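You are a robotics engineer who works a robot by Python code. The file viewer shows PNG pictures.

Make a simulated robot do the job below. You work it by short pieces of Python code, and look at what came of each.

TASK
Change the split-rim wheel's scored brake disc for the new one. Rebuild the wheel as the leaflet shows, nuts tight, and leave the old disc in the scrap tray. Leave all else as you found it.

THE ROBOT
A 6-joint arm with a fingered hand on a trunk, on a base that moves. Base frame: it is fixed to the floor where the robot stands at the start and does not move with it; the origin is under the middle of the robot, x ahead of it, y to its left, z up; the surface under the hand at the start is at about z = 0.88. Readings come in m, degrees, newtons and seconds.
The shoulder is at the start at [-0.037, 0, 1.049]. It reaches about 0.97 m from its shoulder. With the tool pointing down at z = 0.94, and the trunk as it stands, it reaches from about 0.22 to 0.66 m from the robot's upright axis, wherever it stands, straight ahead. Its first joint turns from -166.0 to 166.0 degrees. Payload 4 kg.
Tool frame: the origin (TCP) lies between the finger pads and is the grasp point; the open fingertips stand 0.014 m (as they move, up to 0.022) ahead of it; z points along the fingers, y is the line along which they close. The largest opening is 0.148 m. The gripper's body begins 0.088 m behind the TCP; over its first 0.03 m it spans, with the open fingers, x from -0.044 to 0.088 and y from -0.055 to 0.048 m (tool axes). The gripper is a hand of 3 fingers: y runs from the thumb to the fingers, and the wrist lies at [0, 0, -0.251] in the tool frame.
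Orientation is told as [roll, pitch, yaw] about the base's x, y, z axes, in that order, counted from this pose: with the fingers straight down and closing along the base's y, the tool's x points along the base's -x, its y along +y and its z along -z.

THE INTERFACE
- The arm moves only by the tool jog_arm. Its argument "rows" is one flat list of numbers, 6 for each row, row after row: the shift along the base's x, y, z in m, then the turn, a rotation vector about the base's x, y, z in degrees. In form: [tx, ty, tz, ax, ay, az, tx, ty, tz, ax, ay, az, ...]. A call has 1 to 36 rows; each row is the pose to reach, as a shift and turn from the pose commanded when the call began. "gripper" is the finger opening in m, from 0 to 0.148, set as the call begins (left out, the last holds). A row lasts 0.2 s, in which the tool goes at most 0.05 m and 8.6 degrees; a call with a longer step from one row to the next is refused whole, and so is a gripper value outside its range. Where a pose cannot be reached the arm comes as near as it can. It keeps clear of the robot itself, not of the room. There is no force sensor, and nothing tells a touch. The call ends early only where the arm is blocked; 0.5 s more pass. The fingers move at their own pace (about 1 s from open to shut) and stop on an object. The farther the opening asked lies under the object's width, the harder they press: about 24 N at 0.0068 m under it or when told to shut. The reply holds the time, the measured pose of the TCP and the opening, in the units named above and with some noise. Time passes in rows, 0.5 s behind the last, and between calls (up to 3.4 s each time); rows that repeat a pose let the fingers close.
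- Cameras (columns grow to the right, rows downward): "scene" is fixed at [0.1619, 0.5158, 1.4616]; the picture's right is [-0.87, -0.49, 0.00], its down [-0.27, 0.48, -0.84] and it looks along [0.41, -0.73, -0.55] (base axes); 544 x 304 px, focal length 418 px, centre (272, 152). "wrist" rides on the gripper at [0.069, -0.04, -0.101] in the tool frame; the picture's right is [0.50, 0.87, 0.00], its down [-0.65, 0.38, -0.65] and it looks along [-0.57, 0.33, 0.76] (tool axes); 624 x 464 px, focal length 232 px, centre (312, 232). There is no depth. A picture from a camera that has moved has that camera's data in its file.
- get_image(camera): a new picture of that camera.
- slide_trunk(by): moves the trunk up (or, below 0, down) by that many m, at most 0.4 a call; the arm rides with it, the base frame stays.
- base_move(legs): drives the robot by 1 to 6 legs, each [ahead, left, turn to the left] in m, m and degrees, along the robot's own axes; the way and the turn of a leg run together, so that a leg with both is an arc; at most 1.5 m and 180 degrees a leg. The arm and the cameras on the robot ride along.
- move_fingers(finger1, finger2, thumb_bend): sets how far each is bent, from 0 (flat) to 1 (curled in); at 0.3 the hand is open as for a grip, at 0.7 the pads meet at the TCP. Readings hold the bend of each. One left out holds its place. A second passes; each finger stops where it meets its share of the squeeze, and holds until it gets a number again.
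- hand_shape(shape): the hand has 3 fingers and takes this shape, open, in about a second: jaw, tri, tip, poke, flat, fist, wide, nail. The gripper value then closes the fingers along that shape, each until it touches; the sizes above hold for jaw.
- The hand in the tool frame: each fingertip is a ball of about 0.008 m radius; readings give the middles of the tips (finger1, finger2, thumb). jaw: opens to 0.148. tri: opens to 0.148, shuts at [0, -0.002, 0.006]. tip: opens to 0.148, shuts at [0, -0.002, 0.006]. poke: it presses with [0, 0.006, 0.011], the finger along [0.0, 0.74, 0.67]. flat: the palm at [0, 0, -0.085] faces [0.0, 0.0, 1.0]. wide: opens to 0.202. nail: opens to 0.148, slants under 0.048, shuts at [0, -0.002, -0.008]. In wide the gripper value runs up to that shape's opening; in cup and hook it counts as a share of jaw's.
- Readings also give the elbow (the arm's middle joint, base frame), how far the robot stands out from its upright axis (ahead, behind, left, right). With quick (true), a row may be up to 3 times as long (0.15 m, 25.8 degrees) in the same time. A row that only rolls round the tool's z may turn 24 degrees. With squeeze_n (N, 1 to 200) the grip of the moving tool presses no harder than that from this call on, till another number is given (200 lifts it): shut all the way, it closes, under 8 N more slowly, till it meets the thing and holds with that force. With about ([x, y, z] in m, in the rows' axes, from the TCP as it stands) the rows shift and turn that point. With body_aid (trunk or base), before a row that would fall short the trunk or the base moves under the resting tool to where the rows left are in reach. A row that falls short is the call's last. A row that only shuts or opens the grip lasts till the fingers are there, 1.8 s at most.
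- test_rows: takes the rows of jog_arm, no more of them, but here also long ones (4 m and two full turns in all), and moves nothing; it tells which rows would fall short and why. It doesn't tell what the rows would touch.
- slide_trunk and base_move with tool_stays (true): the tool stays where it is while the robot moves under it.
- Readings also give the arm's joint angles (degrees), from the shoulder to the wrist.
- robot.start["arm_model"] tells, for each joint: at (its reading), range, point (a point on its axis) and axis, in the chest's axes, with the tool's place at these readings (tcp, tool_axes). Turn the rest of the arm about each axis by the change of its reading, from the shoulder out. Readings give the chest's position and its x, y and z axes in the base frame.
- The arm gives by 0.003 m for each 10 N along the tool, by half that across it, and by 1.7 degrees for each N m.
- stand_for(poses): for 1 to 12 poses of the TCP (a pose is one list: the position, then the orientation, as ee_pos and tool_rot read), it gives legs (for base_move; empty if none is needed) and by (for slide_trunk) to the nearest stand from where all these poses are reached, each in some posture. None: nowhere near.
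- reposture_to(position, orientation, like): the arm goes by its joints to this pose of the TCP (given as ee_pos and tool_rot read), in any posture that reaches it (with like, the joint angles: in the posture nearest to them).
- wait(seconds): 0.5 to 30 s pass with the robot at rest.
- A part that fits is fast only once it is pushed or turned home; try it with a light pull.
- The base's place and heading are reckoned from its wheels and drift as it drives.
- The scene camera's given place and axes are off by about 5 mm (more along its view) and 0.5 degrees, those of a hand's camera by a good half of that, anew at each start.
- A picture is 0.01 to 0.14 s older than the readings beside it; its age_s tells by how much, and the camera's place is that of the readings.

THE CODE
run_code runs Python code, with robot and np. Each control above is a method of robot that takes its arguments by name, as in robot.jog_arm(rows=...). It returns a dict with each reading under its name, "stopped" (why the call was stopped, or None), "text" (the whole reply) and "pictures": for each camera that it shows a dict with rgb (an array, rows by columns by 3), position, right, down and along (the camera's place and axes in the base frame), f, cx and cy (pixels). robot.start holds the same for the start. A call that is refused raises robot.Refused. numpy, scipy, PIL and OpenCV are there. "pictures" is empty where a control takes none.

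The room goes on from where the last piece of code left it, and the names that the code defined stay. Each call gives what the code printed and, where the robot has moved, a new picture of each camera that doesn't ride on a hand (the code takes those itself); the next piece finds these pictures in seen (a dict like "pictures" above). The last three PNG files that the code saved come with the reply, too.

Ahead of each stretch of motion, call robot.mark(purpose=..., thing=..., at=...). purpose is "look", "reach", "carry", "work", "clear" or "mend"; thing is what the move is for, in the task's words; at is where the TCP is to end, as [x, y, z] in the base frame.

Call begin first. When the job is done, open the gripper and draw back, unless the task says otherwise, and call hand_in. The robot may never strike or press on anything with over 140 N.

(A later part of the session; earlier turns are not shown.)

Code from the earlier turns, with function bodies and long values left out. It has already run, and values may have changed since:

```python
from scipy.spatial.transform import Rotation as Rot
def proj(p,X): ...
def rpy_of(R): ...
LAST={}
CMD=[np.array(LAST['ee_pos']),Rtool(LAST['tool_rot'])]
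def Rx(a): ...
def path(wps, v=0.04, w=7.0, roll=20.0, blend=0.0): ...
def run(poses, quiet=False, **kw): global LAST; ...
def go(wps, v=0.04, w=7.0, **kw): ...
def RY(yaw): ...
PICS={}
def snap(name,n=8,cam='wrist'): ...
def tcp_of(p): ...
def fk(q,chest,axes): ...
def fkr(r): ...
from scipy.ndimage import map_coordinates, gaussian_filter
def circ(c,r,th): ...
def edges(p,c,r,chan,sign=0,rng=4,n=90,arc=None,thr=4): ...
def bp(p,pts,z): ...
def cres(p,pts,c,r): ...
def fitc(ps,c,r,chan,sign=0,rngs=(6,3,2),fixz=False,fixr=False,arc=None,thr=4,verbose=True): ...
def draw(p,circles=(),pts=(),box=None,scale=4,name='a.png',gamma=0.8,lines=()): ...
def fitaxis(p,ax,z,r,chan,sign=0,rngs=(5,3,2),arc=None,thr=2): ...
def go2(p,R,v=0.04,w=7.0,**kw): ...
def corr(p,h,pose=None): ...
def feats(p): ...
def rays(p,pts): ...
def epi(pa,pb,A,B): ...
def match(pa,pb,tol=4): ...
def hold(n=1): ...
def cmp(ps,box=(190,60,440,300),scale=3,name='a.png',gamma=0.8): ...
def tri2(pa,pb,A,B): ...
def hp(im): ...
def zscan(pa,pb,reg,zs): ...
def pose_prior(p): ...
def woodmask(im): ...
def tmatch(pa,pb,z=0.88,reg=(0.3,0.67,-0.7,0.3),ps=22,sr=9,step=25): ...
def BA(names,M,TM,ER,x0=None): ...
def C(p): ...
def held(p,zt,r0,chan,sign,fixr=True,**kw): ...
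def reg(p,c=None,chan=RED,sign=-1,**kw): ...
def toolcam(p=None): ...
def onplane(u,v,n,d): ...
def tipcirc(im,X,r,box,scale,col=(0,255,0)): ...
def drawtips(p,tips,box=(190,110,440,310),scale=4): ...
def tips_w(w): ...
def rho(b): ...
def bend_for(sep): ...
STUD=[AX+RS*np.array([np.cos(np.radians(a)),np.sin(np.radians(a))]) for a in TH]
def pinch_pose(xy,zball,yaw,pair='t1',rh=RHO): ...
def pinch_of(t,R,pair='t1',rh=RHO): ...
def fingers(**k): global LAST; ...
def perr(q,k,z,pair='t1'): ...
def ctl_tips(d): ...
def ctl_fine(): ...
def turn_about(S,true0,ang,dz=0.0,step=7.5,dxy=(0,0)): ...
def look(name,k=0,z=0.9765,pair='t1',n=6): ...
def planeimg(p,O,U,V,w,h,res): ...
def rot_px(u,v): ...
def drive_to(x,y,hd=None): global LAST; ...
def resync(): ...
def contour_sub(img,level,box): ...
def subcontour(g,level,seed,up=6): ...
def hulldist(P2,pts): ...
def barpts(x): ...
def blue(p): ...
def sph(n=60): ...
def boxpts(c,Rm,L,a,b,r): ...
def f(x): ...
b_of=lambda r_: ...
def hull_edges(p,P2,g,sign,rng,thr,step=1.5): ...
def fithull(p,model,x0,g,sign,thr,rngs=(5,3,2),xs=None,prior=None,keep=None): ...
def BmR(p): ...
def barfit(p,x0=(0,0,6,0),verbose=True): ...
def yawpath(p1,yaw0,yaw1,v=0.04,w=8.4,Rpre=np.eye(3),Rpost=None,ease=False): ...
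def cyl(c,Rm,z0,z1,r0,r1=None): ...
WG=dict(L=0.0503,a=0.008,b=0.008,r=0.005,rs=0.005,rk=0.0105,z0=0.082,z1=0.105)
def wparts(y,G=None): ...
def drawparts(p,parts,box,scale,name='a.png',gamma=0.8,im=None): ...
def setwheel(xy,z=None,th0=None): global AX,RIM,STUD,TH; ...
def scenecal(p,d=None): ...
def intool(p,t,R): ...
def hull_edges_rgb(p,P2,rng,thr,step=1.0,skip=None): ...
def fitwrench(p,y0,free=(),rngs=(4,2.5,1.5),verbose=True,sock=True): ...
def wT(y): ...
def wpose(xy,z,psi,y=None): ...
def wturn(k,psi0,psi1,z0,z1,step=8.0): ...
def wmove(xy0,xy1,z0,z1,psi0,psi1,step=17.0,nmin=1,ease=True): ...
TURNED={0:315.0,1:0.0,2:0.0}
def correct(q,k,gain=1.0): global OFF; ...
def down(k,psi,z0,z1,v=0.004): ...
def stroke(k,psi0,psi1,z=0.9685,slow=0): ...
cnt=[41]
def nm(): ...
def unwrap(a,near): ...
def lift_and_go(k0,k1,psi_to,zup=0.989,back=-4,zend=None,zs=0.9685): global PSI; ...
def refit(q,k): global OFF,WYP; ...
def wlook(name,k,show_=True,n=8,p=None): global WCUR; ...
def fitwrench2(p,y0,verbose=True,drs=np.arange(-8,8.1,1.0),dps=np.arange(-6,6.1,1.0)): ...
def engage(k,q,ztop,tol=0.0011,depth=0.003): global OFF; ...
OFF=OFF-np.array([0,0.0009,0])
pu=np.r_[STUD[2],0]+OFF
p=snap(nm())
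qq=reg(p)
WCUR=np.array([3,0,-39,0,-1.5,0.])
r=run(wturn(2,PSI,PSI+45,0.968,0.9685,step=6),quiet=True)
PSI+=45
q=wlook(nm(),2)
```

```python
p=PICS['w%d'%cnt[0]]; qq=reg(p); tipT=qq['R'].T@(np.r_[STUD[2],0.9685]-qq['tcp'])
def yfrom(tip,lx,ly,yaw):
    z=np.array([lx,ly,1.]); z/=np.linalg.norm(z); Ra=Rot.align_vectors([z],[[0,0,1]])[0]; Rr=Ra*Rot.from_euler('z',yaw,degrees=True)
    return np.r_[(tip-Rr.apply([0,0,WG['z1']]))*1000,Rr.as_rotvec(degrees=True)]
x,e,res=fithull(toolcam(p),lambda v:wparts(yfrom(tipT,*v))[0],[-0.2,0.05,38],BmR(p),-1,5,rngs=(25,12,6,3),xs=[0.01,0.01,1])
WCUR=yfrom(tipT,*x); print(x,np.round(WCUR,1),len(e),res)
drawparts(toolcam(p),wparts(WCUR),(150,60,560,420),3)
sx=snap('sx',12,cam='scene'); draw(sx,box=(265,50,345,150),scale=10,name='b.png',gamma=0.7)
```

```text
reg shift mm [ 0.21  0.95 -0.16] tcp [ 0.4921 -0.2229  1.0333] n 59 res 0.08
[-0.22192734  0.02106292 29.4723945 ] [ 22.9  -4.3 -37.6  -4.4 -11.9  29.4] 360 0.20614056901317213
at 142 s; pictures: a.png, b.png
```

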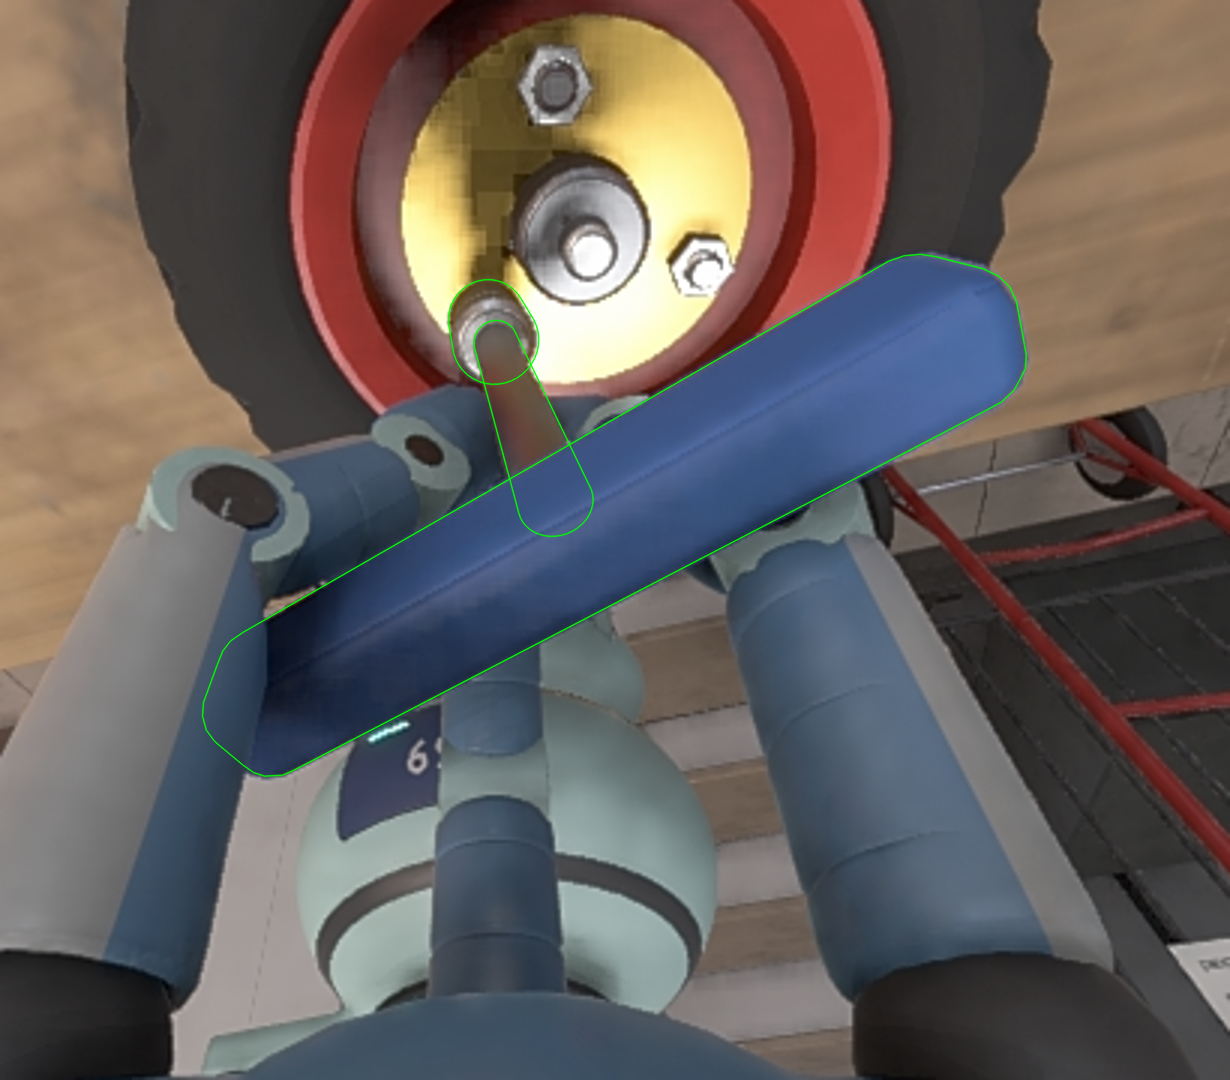

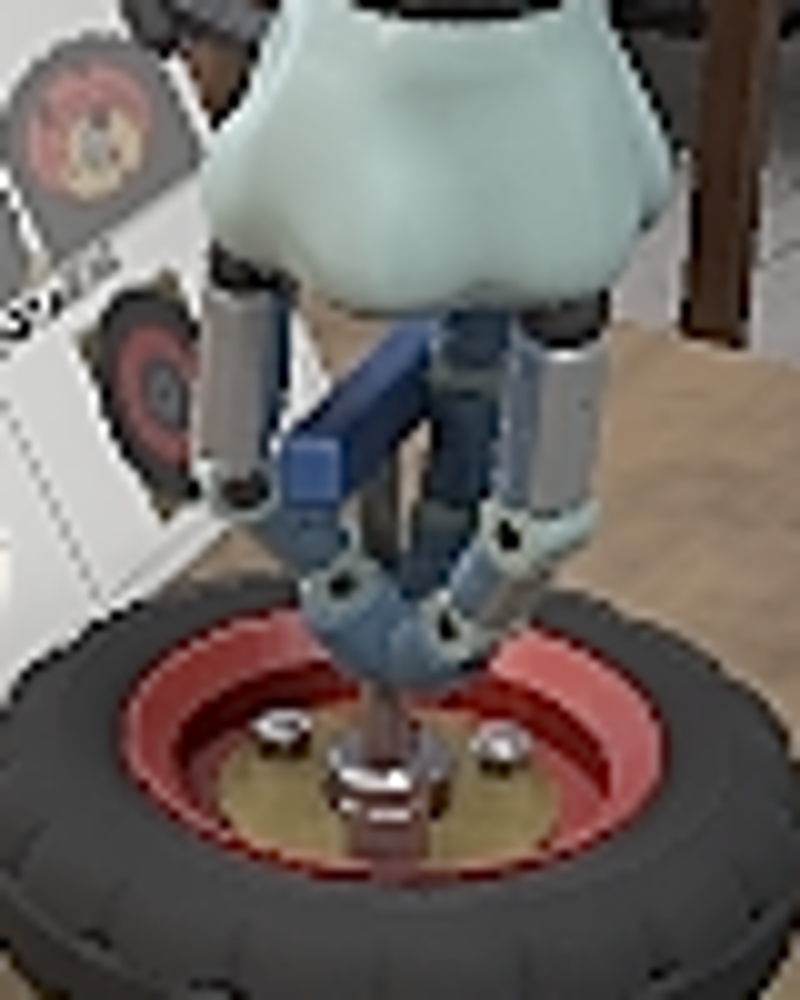

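```python
robot.mark(purpose='mend',thing='T-handle wrench',at=[float(STUD[2][0]),float(STUD[2][1]),1.035])
Rn=CMD[1]; d=Rn@np.array([-0.009,0.008,0])
r=go([(CMD[0]+d,Rn,0.003)],quiet=True)
def standing(name,x0):
    global WCUR
    p=snap(name); qq=reg(p); tipT=qq['R'].T@(np.r_[STUD[K],0.9675]-qq['tcp'])
    x,e,res=fithull(toolcam(p),lambda v:wparts(yfrom(tipT,*v))[0],x0,BmR(p),-1,5,rngs=(25,12,6,3),xs=[0.01,0.01,1])
    WCUR=yfrom(tipT,*x); Rw=qq['R']@wT(WCUR)[1]; qq['psi']=rpy_of(Rw)[2]; qq['x']=x; qq['bar']=qq['tcp']+qq['R']@WCUR[:3]*1e-3
    print('  standing',np.round(WCUR,1),'lean',np.round(np.degrees(Rw[:2,2]),1),'psi %.1f'%qq['psi'],len(e),round(res,2))
    drawparts(toolcam(p),wparts(WCUR),(150,60,560,420),3); return qq
K=2
q=standing(nm(),[-0.12,0.0,29]); print(LAST['fingertips'])
```

```text
err mm [1.2 0.6 0.4] deg [ 0.1  0.  -0.1] w 0.0004
reg shift mm [-0.95  0.45 -0.76] tcp [ 0.4815 -0.2215  1.0334] n 51 res 0.11
  standing [ 23.7  -3.4 -37.3   1.1  -9.2  27.7] lean [-1.3  5.6] psi 101.7 365 0.49
[[0.0036, 0.0048, 0.0051], [-0.0039, 0.0004, 0.0057], [-0.0001, -0.0055, 0.0058]]
at 143 s; pictures: scene, a.png
```

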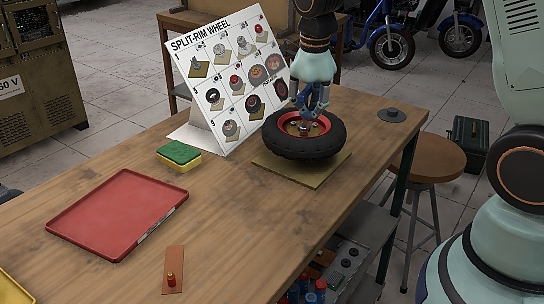

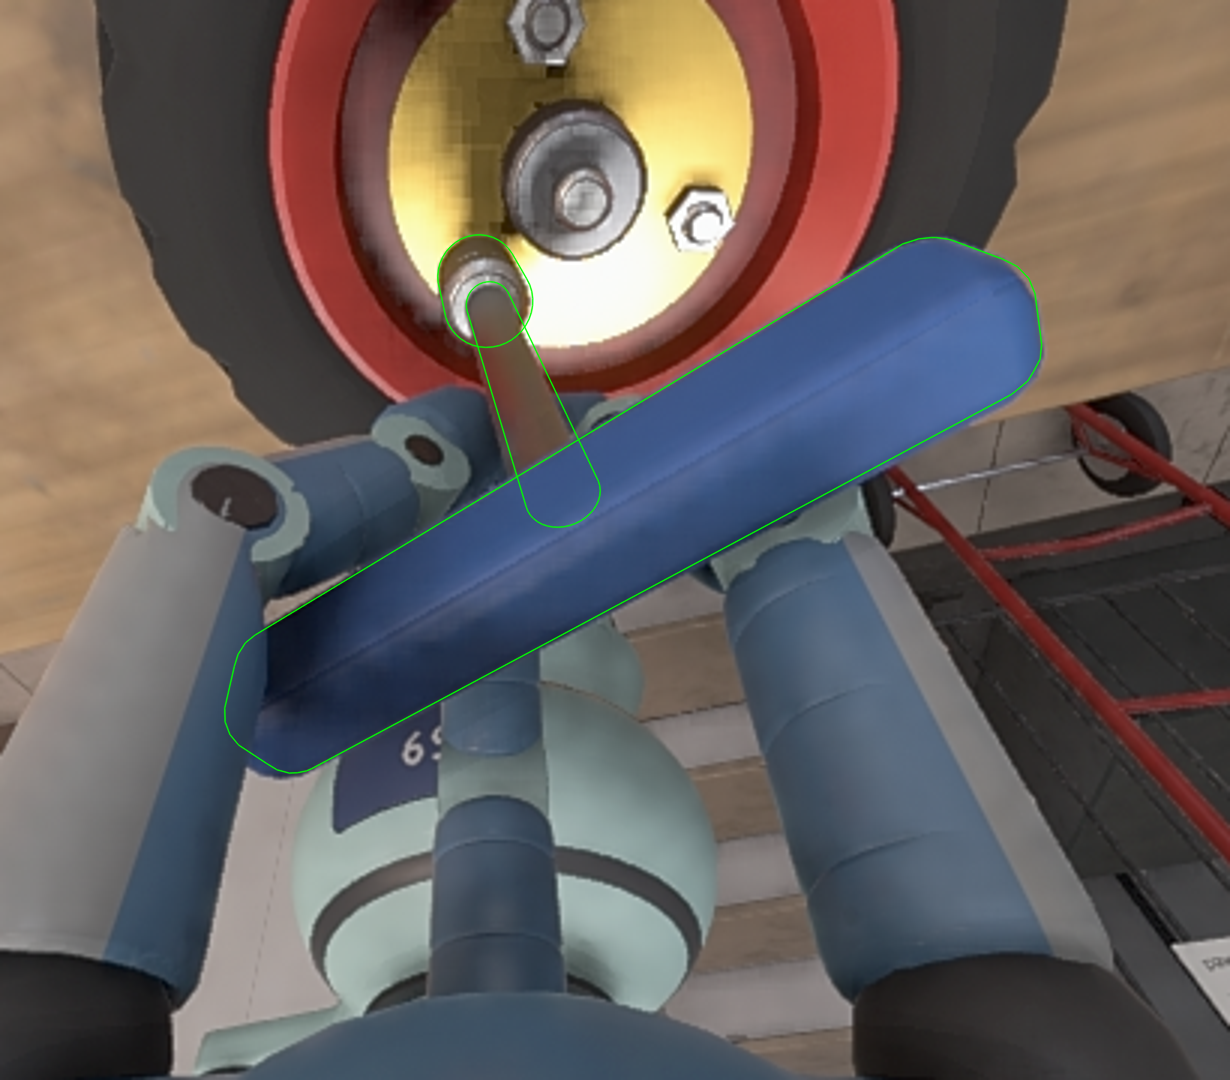

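```python
r=run(hold(3),gripper=0.064,quiet=True)
q=standing(nm(),[-0.02,0.0,28]); print(LAST['fingertips'])
```

```text
err mm [1.2 0.7 0.3] deg [0.1 0.  0. ] w 0.0627
reg shift mm [-1.02  0.47 -0.66] tcp [ 0.4815 -0.2213  1.0334] n 55 res 0.1
  standing [ 25.7  -5.1 -37.1  -0.2 -10.   29.4] lean [-2.7  5.8] psi 99.9 406 0.48
[[0.0342, 0.0199, 0.0064], [-0.0345, 0.0204, 0.0061], [0.0007, -0.0402, 0.0057]]
at 145 s; pictures: scene, a.png
```

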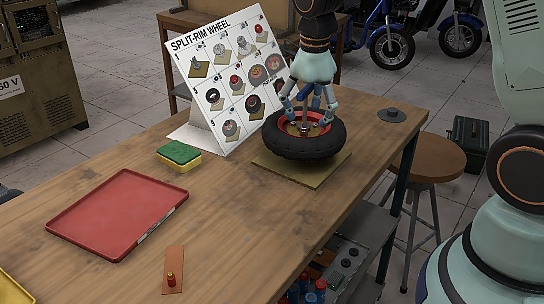

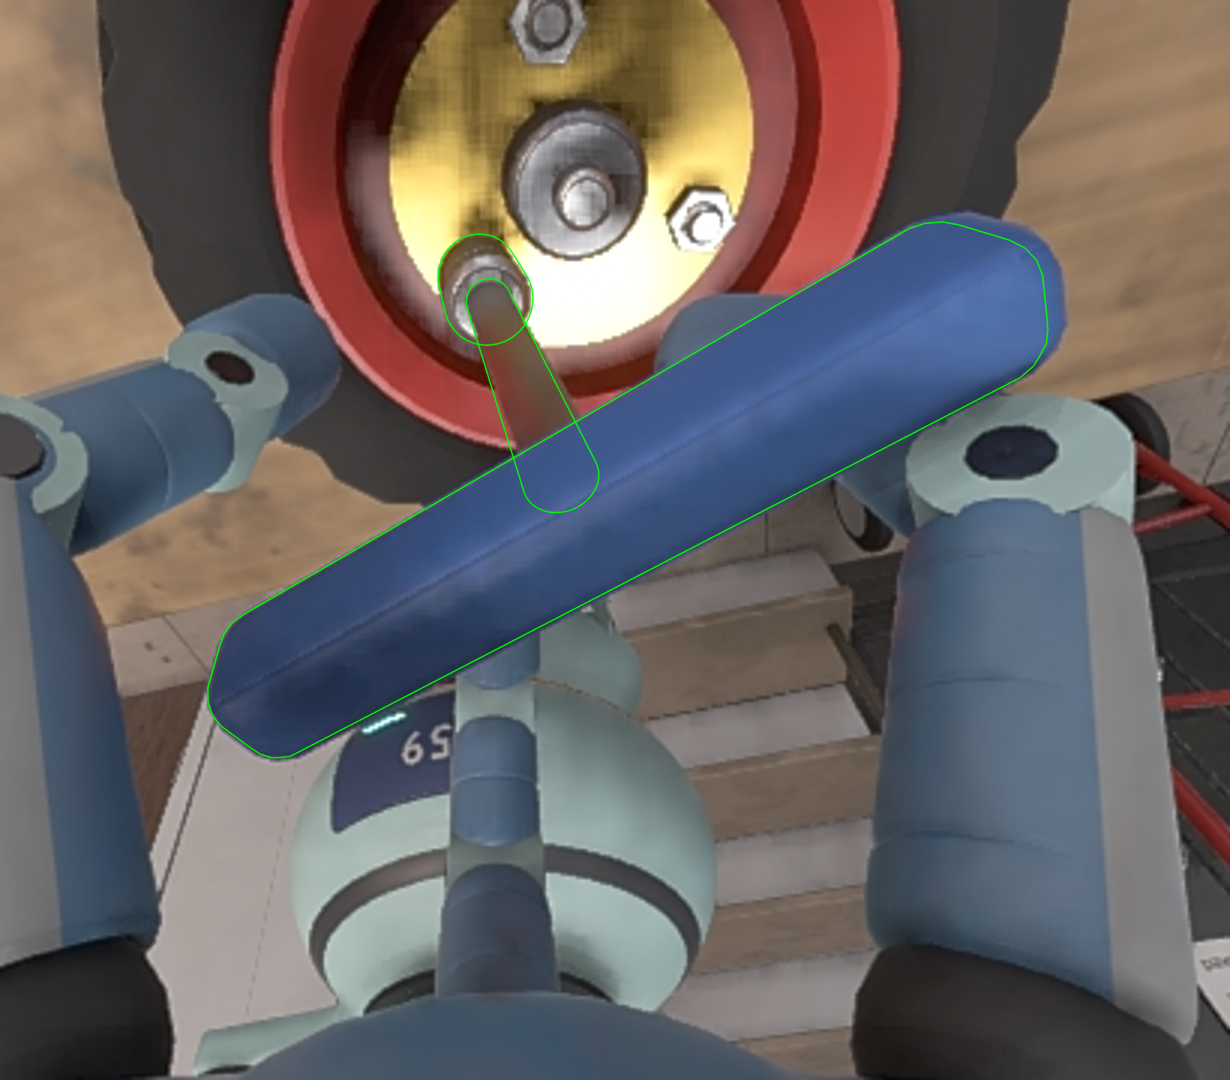

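```python
p=PICS['w%d'%cnt[0]]
WCUR=fitwrench(p,WCUR+[0,0,-1.2,0,0,0],rngs=(6,3,2)); qq=reg(p)
Rm=wT(WCUR)[1]; Rw=qq['R']@Rm; bar=qq['tcp']+qq['R']@WCUR[:3]*1e-3; print(bar,np.degrees(Rw[:2,2]),rpy_of(Rw),qq['tcp']+qq['R']@wT(WCUR)[0],STUD[2])
off=CMD[0]-qq['tcp']
pa=bar+Rw@[0,0,0.035]+off; pb=bar+Rw@[0,0,-0.0065]+off
r=go([(pa,Rw,0.006),(pb,Rw,0.008)],w=6,quiet=True)
p=snap(nm()); WCUR=fitwrench2(p,np.array([0,0,6.5,0,0,0.]))
drawparts(toolcam(p),wparts(WCUR),(220,80,440,310),5)
```

```text
wrench [ 27.44  -4.95 -37.9   -0.4  -11.1   29.88] tip [ 7.9 -9.4 65.2] 439 32 68 res 0.2
reg shift mm [-1.02  0.47 -0.66] tcp [ 0.4815 -0.2213  1.0334] n 55 res 0.1
[ 0.50161701 -0.23732609  1.07277633] [-3.23367943  6.75338462] [ 2.0942673  -7.21278246 99.34783592] [ 0.49569098 -0.22494986  0.9686768 ] [ 0.49571979 -0.22528192]
   err mm [ 0.4  0.1 -1. ] deg [ 0.  -0.2  0. ] w 0.0627
  wrench [ 1.28  1.36  8.37  1.16  0.4  -0.23] tip [  2.   -0.8 113.3] 254 46 60 res 0.15
at 148 s; pictures: scene, a.png
```

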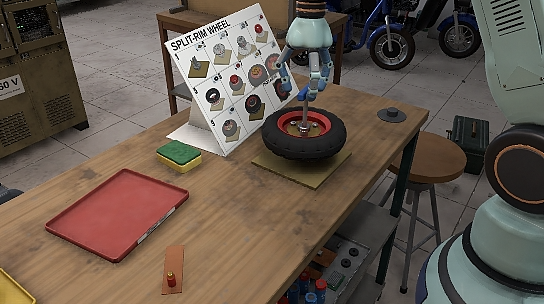

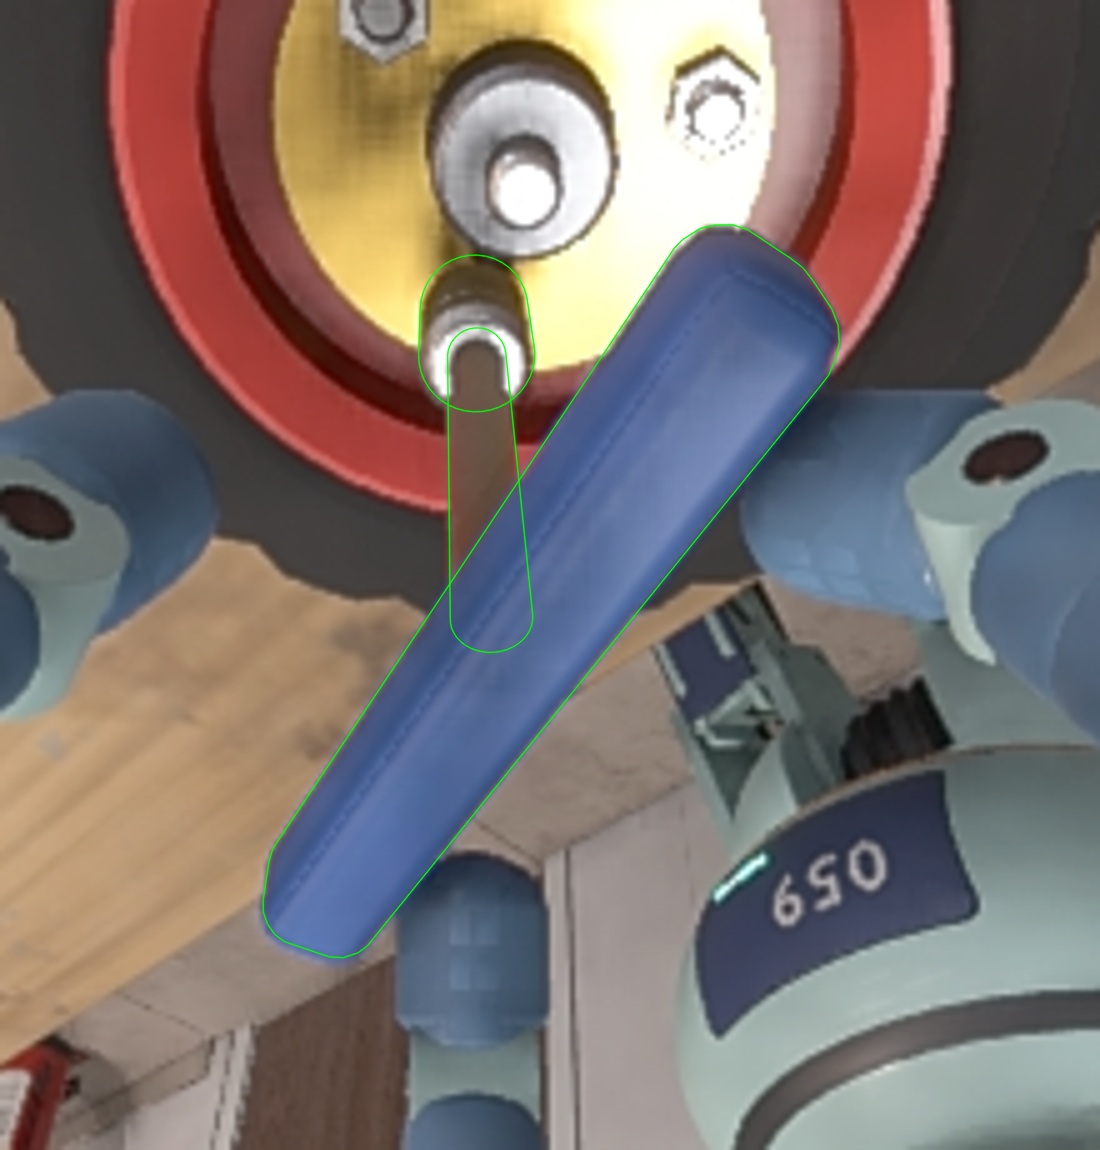

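```python
r=go([(CMD[0]+CMD[1]@np.array([0.0012,0.001,0.0015]),CMD[1])],quiet=True)
GRIP=dict(finger1=b_of(0.027),finger2=b_of(0.027),thumb_bend=b_of(0.0135))
fingers(**GRIP)
q=wlook(nm(),2,show_=False); refit(q,2); PSI=unwrap(q['psi'],-260)
r=run(path([wpose(STUD[2],0.9672,PSI)],v=0.004,w=2.5),quiet=True); print(r['fingertips'])
q=wlook(nm(),2)
```

```text
err mm [-0.3  1.5 -1. ] deg [ 0.  -0.2  0. ] w 0.0627
  fingers None [0.59, 0.58, 0.67] [[23.9, 14.9, 6.0], [-24.9, 16.0, 6.8], [0.5, -12.8, 5.4]] [0.501, -0.2386, 1.0769]
reg shift mm [-0.08  0.39  0.46] tcp [ 0.5003 -0.2388  1.0776] n 72 res 0.08
  wrench [ 0.16  1.18  7.    2.93  1.02 -0.59] tip [  2.   -4.2 111.9] 225 50 61 res 0.15
  socket-stud mm [ 3.03 -1.52] z 0.9663 lean [-0.   6.3] psi 100.0 cmd-true [ 0.9 -1.3  0.4] bend [0.59, 0.58, 0.67]
   err mm [-1.   1.9  2.1] deg [-0.1 -0.2 -0.2] w 0.0221
[[0.0254, 0.0149, 0.0062], [-0.0256, 0.0159, 0.0055], [0.0005, -0.0128, 0.0054]]
reg shift mm [-0.23  0.17 -0.71] tcp [ 0.4975 -0.2255  1.0803] n 63 res 0.09
  wrench [ 0.47  1.49  6.91  4.69  2.32 -1.74] tip [  4.6  -7.2 111.5] 221 57 63 res 0.19
  socket-stud mm [ 3.89 -2.79] z 0.9686 lean [ 2.1 -1.1] psi 101.0 cmd-true [ 0.6 -0.8 -1.2] bend [0.59, 0.58, 0.67]
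at 151 s; pictures: scene, a.png
```

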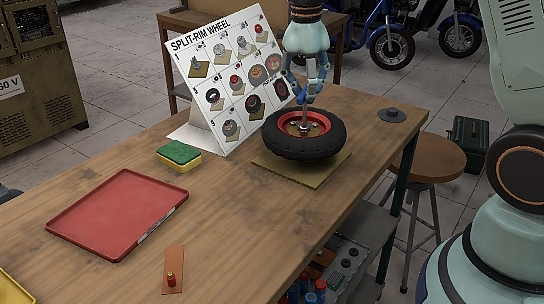

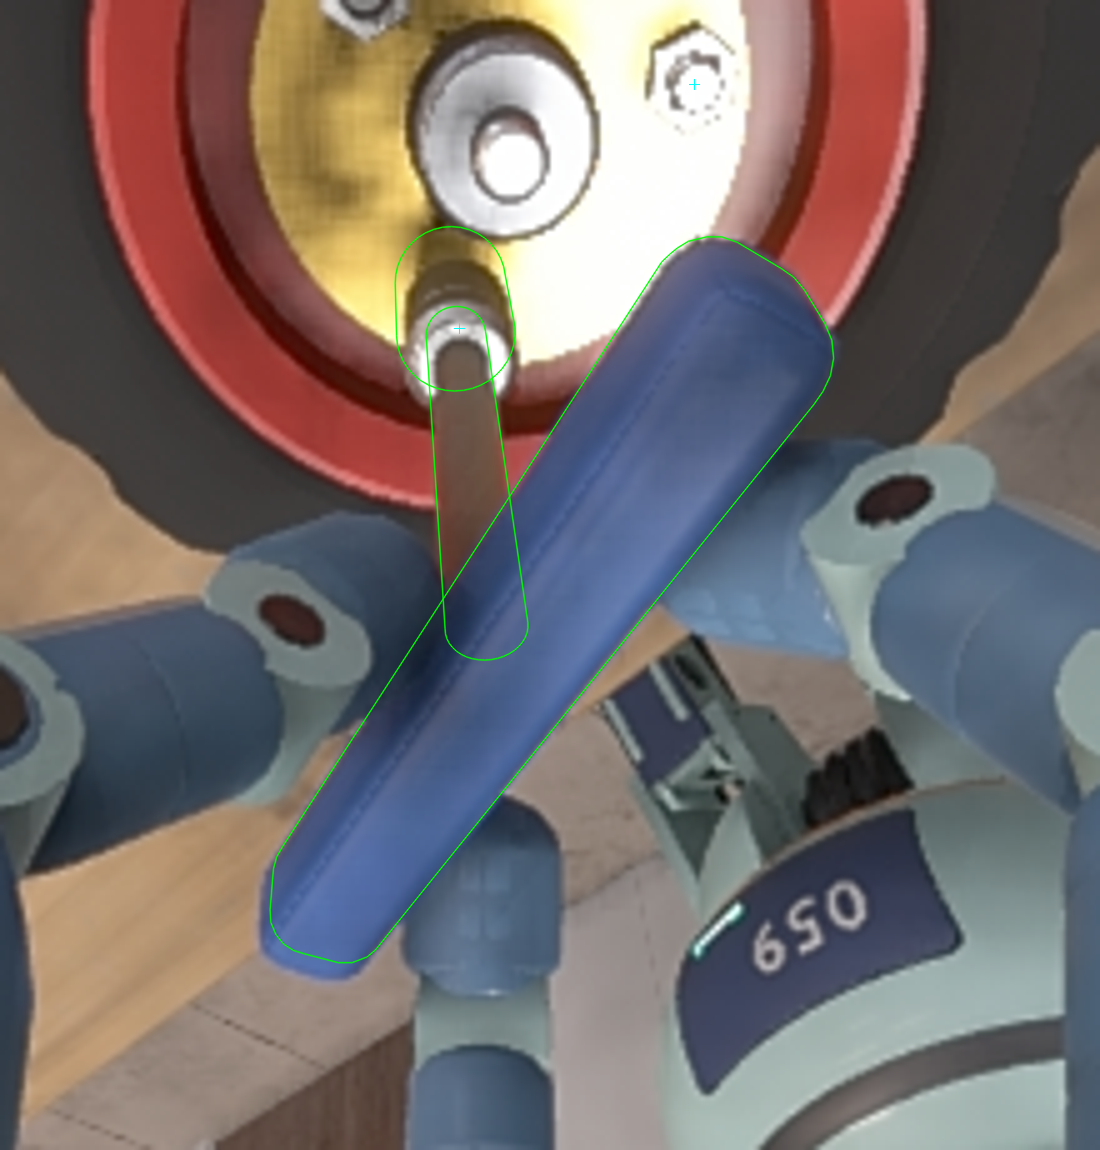

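```python
def fitwrench2(p,y0,verbose=True):
    tc=toolcam(p); g=BmR(p)
    yb,e,res=fithull(tc,lambda y:wparts(y)[0],y0[:6],g,-1,5,rngs=(12,6,3,2),prior=lambda y:[(y[3]-y0[3])/1.5])
    L=gaussian_filter(p['rgb'].astype(float).min(2),0.5)
    th=np.radians(np.linspace(-115,115,24))+np.radians(-30)   # the side toward the camera, away from the shaft
    def score(y):
        c=y[:3]*1e-3; Rm=Rot.from_rotvec(y[3:6],degrees=True).as_matrix()
        def val(r_,z): 
            U=proj(tc,c+np.stack([r_*np.cos(th),r_*np.sin(th),np.full_like(th,z)],-1)@Rm.T); return map_coordinates(L,[U[:,1]-0.5,U[:,0]-0.5],order=1).mean()
        return val(0.0066,0.0835)-0.5*val(0.0036,0.0825)-0.25*val(0.0095,0.096)-0.25*val(0.001,0.08)
    cand=sorted([(score(yb+[0,0,0,dr,dp,0])-1.0*dp**2,dr,dp) for dr in np.arange(-8,8.1,0.4) for dp in np.arange(-3,3.1,0.4)],reverse=True)
    y=yb+[0,0,0,cand[0][1],cand[0][2],0]
    return fitwrench(p,y,rngs=(1.8,1.5),verbose=verbose)
for nme,y0 in (('w31',[0,5,5,11,0,0]),('w34',[0,5,5,11,0,0]),('w38',[0,5,5,11,0,0]),('w%d'%(cnt[0]-1),[0,1,7,2,0,0])): fitwrench2(PICS[nme],np.array(y0,float))
WCUR=np.array([0,1,7,2,0,0.]); q=wlook(None,2,p=PICS['w%d'%cnt[0]])
```

```text
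wrench [ 0.32  5.71  4.87 11.79 -0.4  -0.65] tip [ -0.5 -15.7 107.7] 236 56 65 res 0.08
  wrench [ 0.47  5.6   4.69 11.7  -0.19 -0.75] tip [ -0.  -15.7 107.5] 227 54 65 res 0.15
  wrench [ 0.2   5.87  4.8  11.66 -0.31  0.38] tip [ -0.3 -15.3 107.6] 239 56 66 res 0.15
  wrench [ 0.22  0.61  5.54  1.09 -0.44 -0.02] tip [ -0.6  -1.4 110.5] 241 42 60 res 0.15
reg shift mm [-0.23  0.17 -0.71] tcp [ 0.4975 -0.2255  1.0803] n 63 res 0.09
  wrench [ 0.44  0.91  5.43  2.39  0.15 -0.77] tip [  0.7  -3.5 110.3] 239 45 60 res 0.14
  socket-stud mm [-0.32  0.47] z 0.9699 lean [-0.6  0.7] psi 100.0 cmd-true [ 0.6 -0.8 -1.2] bend [0.59, 0.58, 0.67]
at 151 s; pictures: a.png
```

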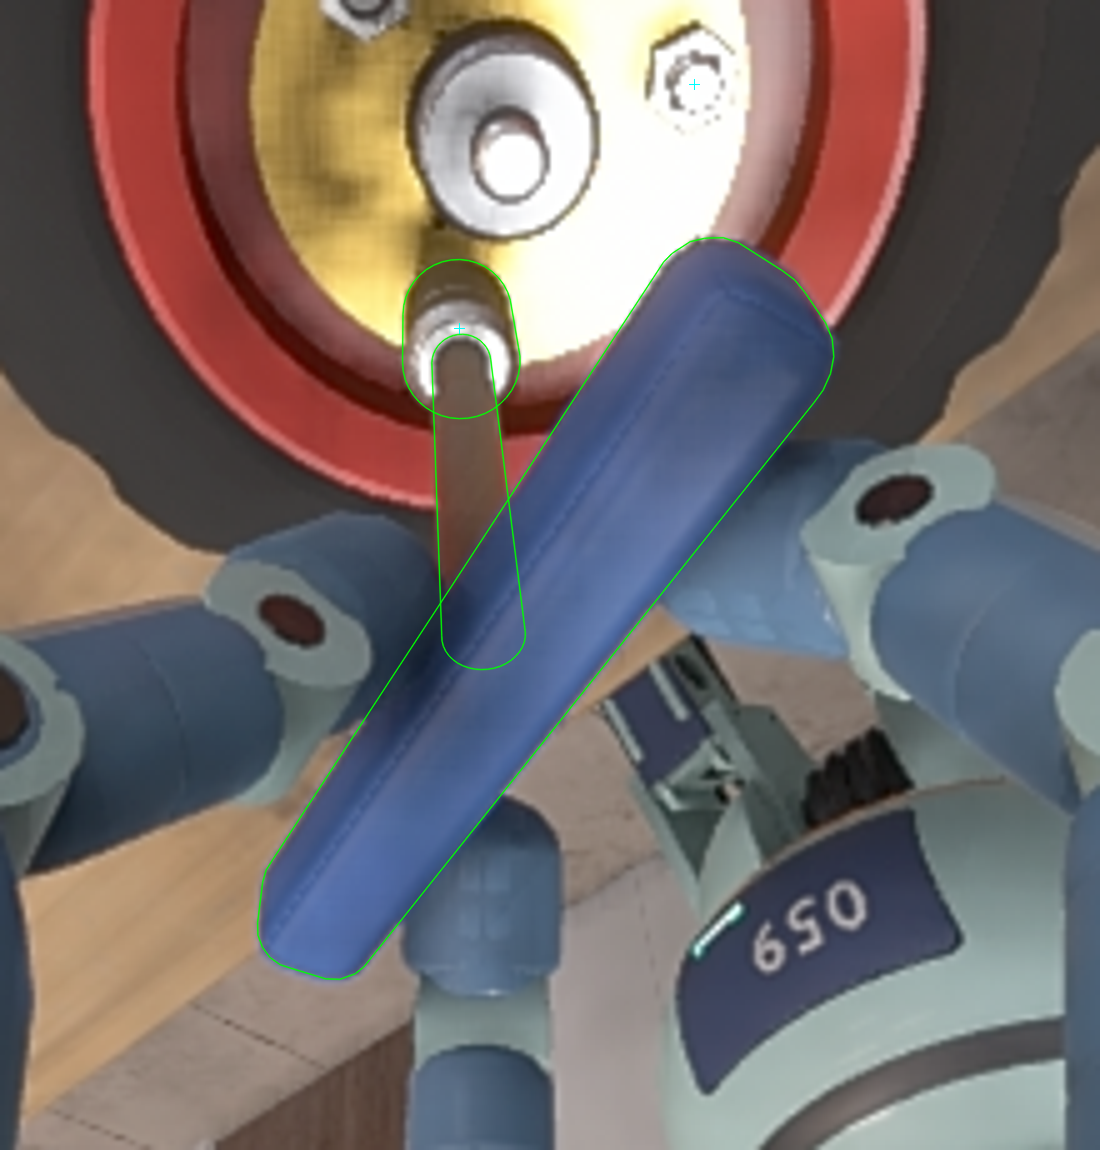

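```python
refit(q,2); PSI=unwrap(q['psi'],-260); TURNED[2]=PSI+274.6-4.5
robot.mark(purpose='work',thing='wheel nut 3',at=[float(x) for x in wpose(STUD[2],0.968,42)[0]])
r=run(wturn(2,PSI,PSI+40,0.9685,0.968,step=6),quiet=True); PSI+=40; print(r['fingertips'],PSI%360)
q=wlook(nm(),2)
```

```text
err mm [ 0.1  1.3 -0.6] deg [0.1 0.3 0.1] w 0.0244
[[0.021, 0.0206, 0.0047], [-0.0271, 0.0145, 0.0059], [0.0002, -0.012, 0.0058]] 139.96811879277163
reg shift mm [-0.54  0.17 -0.38] tcp [ 0.4957 -0.2242  1.078 ] n 75 res 0.1
  wrench [0.15 1.75 6.29 3.12 0.36 6.35] tip [  1.1  -3.9 111.1] 238 48 61 res 0.18
  socket-stud mm [-0.23  0.03] z 0.9668 lean [0.6 0.3] psi 132.9 cmd-true [ 1.1 -0.8  0.4] bend [0.59, 0.58, 0.68]
at 152 s; pictures: scene, a.png
```

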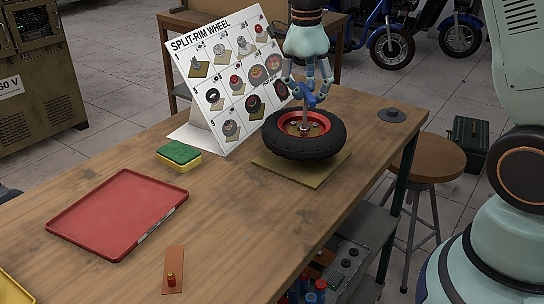

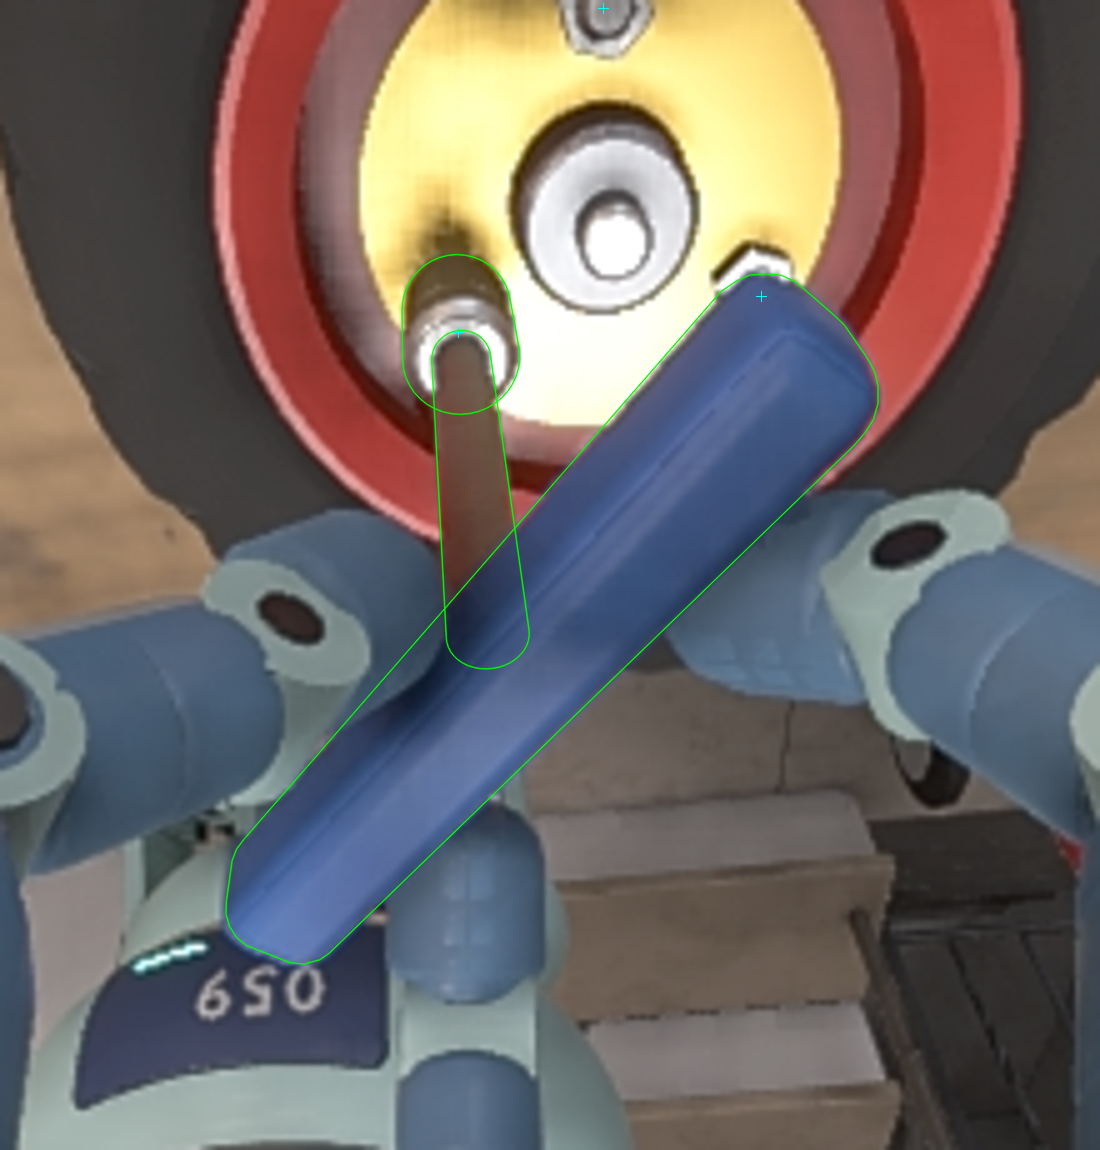

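```python
ZH=1.078
def hp_(k,psi,z=None): return (np.r_[STUD[k],ZH if z is None else z]+OFF,RY(psi))
def roll(k,psi0,psi1,z=None,step=23.0,z1=None):
    n=int(np.ceil(abs(psi1-psi0)/step))+1; w=np.ones(n); w[0]=w[-1]=0.5; f=np.cumsum(w)/w.sum()
    z=ZH if z is None else z; z1=z if z1 is None else z1
    return [hp_(k,psi0+(psi1-psi0)*a,z+(z1-z)*a) for a in f]
r=run([hp_(2,PSI+5),hp_(2,PSI+11)]+roll(2,PSI+11,42),quiet=True); PSI=42; print(r['fingertips'],r['joint angles'])
q=wlook(nm(),2); TURNED[2]=unwrap(q['psi'],42)+274.6-4.5; print(TURNED)
```

```text
err mm [ 0.5  0.5 -0.2] deg [0.  0.1 0.2] w 0.0273
[[0.0286, 0.0175, 0.0068], [-0.0258, 0.0127, 0.006], [0.0004, -0.0139, 0.0065]] [22.0, 13.7, 0.0, 105.4, 2.5, 55.7, -155.2]
reg shift mm [-0.48  0.62  0.53] tcp [ 0.4955 -0.2246  1.0778] n 68 res 0.08
  wrench [ 0.32  0.19  6.24  0.47 -0.29  4.06] tip [ -0.2  -0.7 111.2] 238 43 60 res 0.14
  socket-stud mm [-0.03  0.32] z 0.9666 lean [ 0.3 -0.2] psi 38.2 cmd-true [ 0.8 -1.5  0.2] bend [0.56, 0.59, 0.68]
{0: 315.0, 1: np.float64(616.5554097897993), 2: np.float64(308.28442773724214)}
at 156 s; pictures: scene, a.png
```

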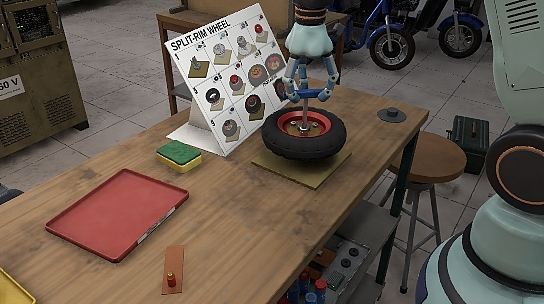

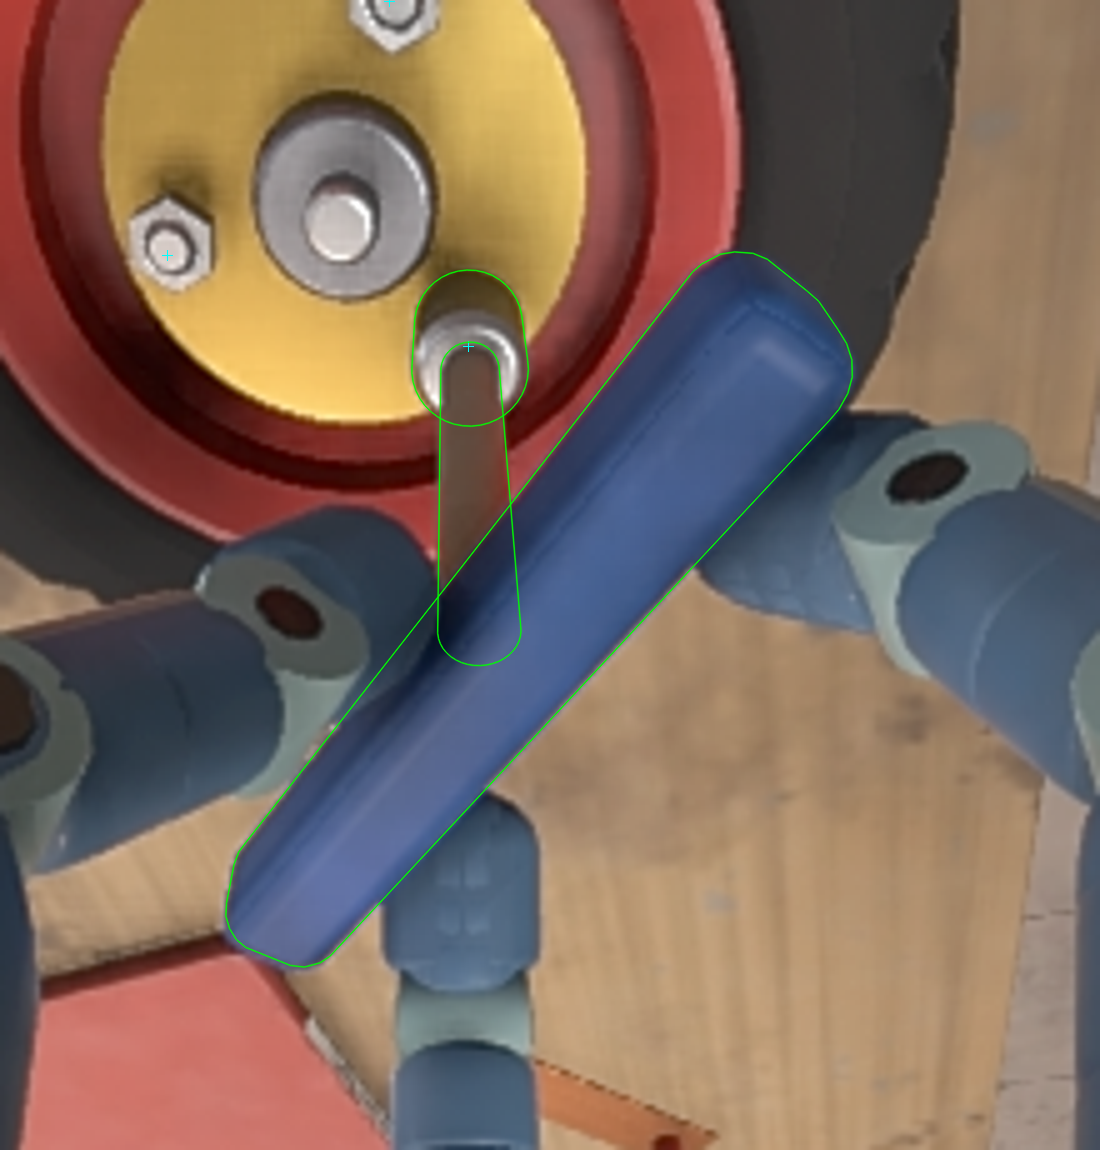

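```python
LOOSE=dict(finger1=b_of(0.0375),finger2=b_of(0.0375),thumb_bend=b_of(0.019))
OFF=OFF+np.array([0.0002,-0.0003,0])
r=run([hp_(2,38.5)],quiet=True); PSI=38.5
fingers(**LOOSE)
ZU=1.101
def hop(k,psi,d=-180):
    return [hp_(k,psi,ZH+0.008),hp_(k,psi,ZH+0.017),hp_(k,psi,ZU)]+roll(k,psi,psi+d,ZU)
def drop(k,psi): return [hp_(k,psi,ZH+0.016),hp_(k,psi,ZH+0.007),hp_(k,psi,ZH)]
r=run(hop(2,PSI),quiet=True); PSI-=180
WCUR=np.array([0,0,29,0,0,0.]); q=wlook(nm(),2)
```

```text
err mm [-0.5  0.9  0.1] deg [0.1 0.2 0.2] w 0.0272
  fingers None [0.54, 0.54, 0.64] [[32.5, 18.0, 7.0], [-32.8, 18.8, 7.3], [0.2, -20.0, 7.2]] [0.4964, -0.2259, 1.0781]
   err mm [-1.1  0.7  0. ] deg [-0.1 -0.2 -0.4] w 0.0351
reg shift mm [-0.53  0.18 -1.23] tcp [ 0.4957 -0.226   1.0991] n 65 res 0.09
  wrench [ 0.12 -0.78 27.75  0.04 -0.25  2.38] tip [ -0.3  -0.9 132.8] 213 57 54 res 0.14
  socket-stud mm [-0.37 -0.36] z 0.9664 lean [-0.  -0.2] psi -144.2 cmd-true [ 0.8 -0.4  1.9] bend [0.54, 0.54, 0.64]
at 160 s; pictures: scene, a.png
```

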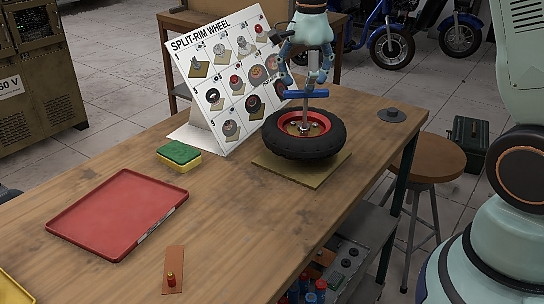

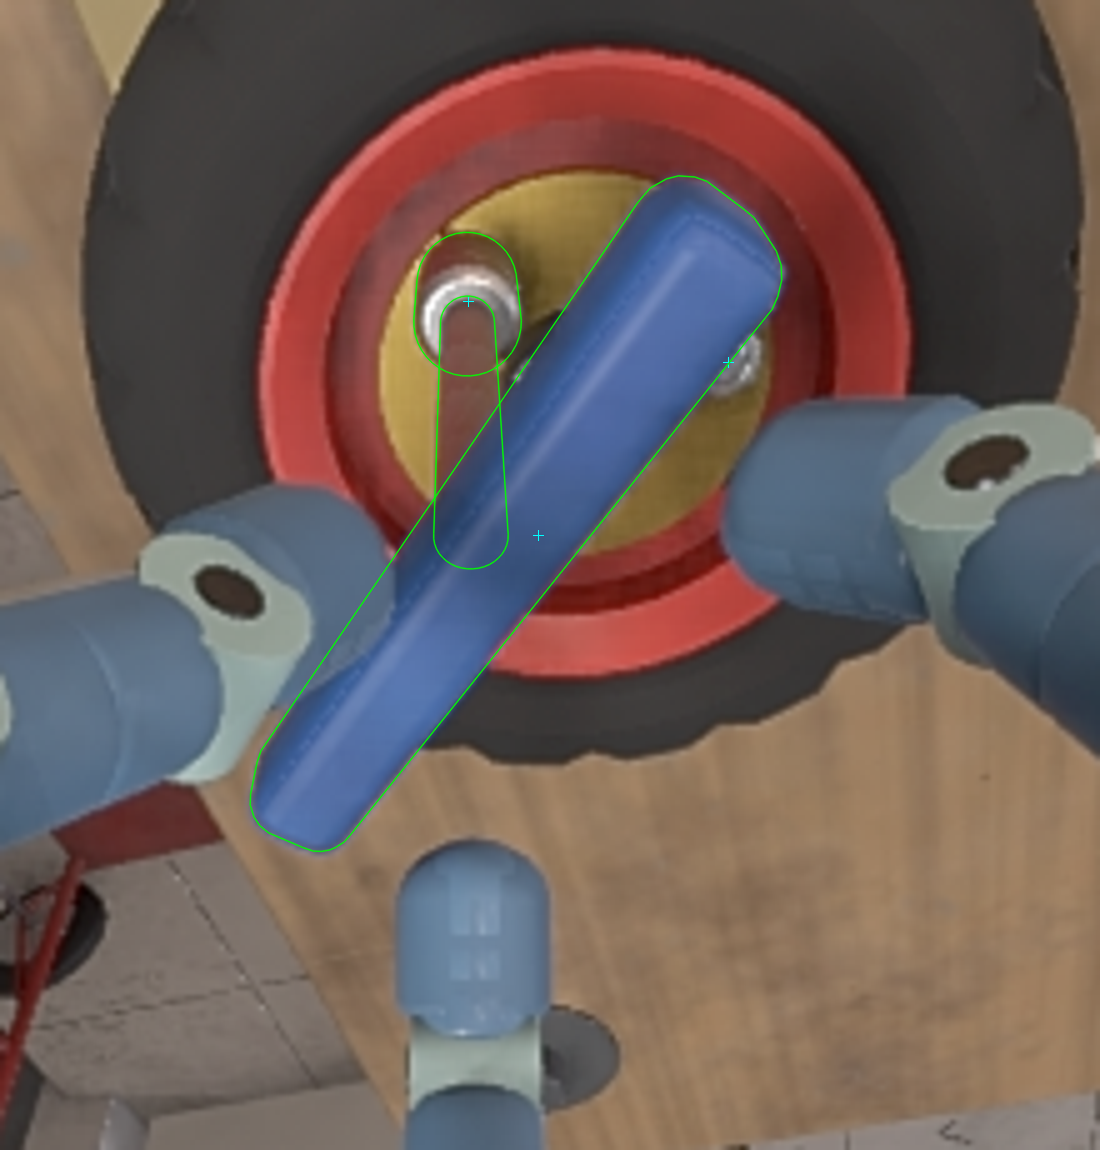

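```python
PSI=unwrap(q['psi'],PSI); ZU=1.102
r=run(drop(2,PSI)+roll(2,PSI,PSI+190),quiet=True); PSI+=190
WCUR=np.array([0,0,6,0,0,8.]); q=wlook(nm(),2); print(PSI,LAST['fingertips'])
```

```text
err mm [-1.1  1.2 -1.3] deg [ 0.2  0.1 -0. ] w 0.0331
reg shift mm [ 0.38  0.13 -0.42] tcp [ 0.4967 -0.2248  1.0769] n 66 res 0.08
  wrench [ 1.42 -4.08  4.86 -2.45 -0.12  8.68] tip [  0.9   0.4 109.8] 247 38 59 res 0.16
  socket-stud mm [-0.16  0.58] z 0.9671 lean [-1.7  2.1] psi 37.1 cmd-true [-0.1 -1.6  1.1] bend [0.55, 0.54, 0.63]
45.81631823629843 [[0.0302, 0.0169, 0.0071], [-0.0316, 0.0186, 0.0059], [-0.0006, -0.0196, 0.0059]]
at 163 s; pictures: scene, a.png
```

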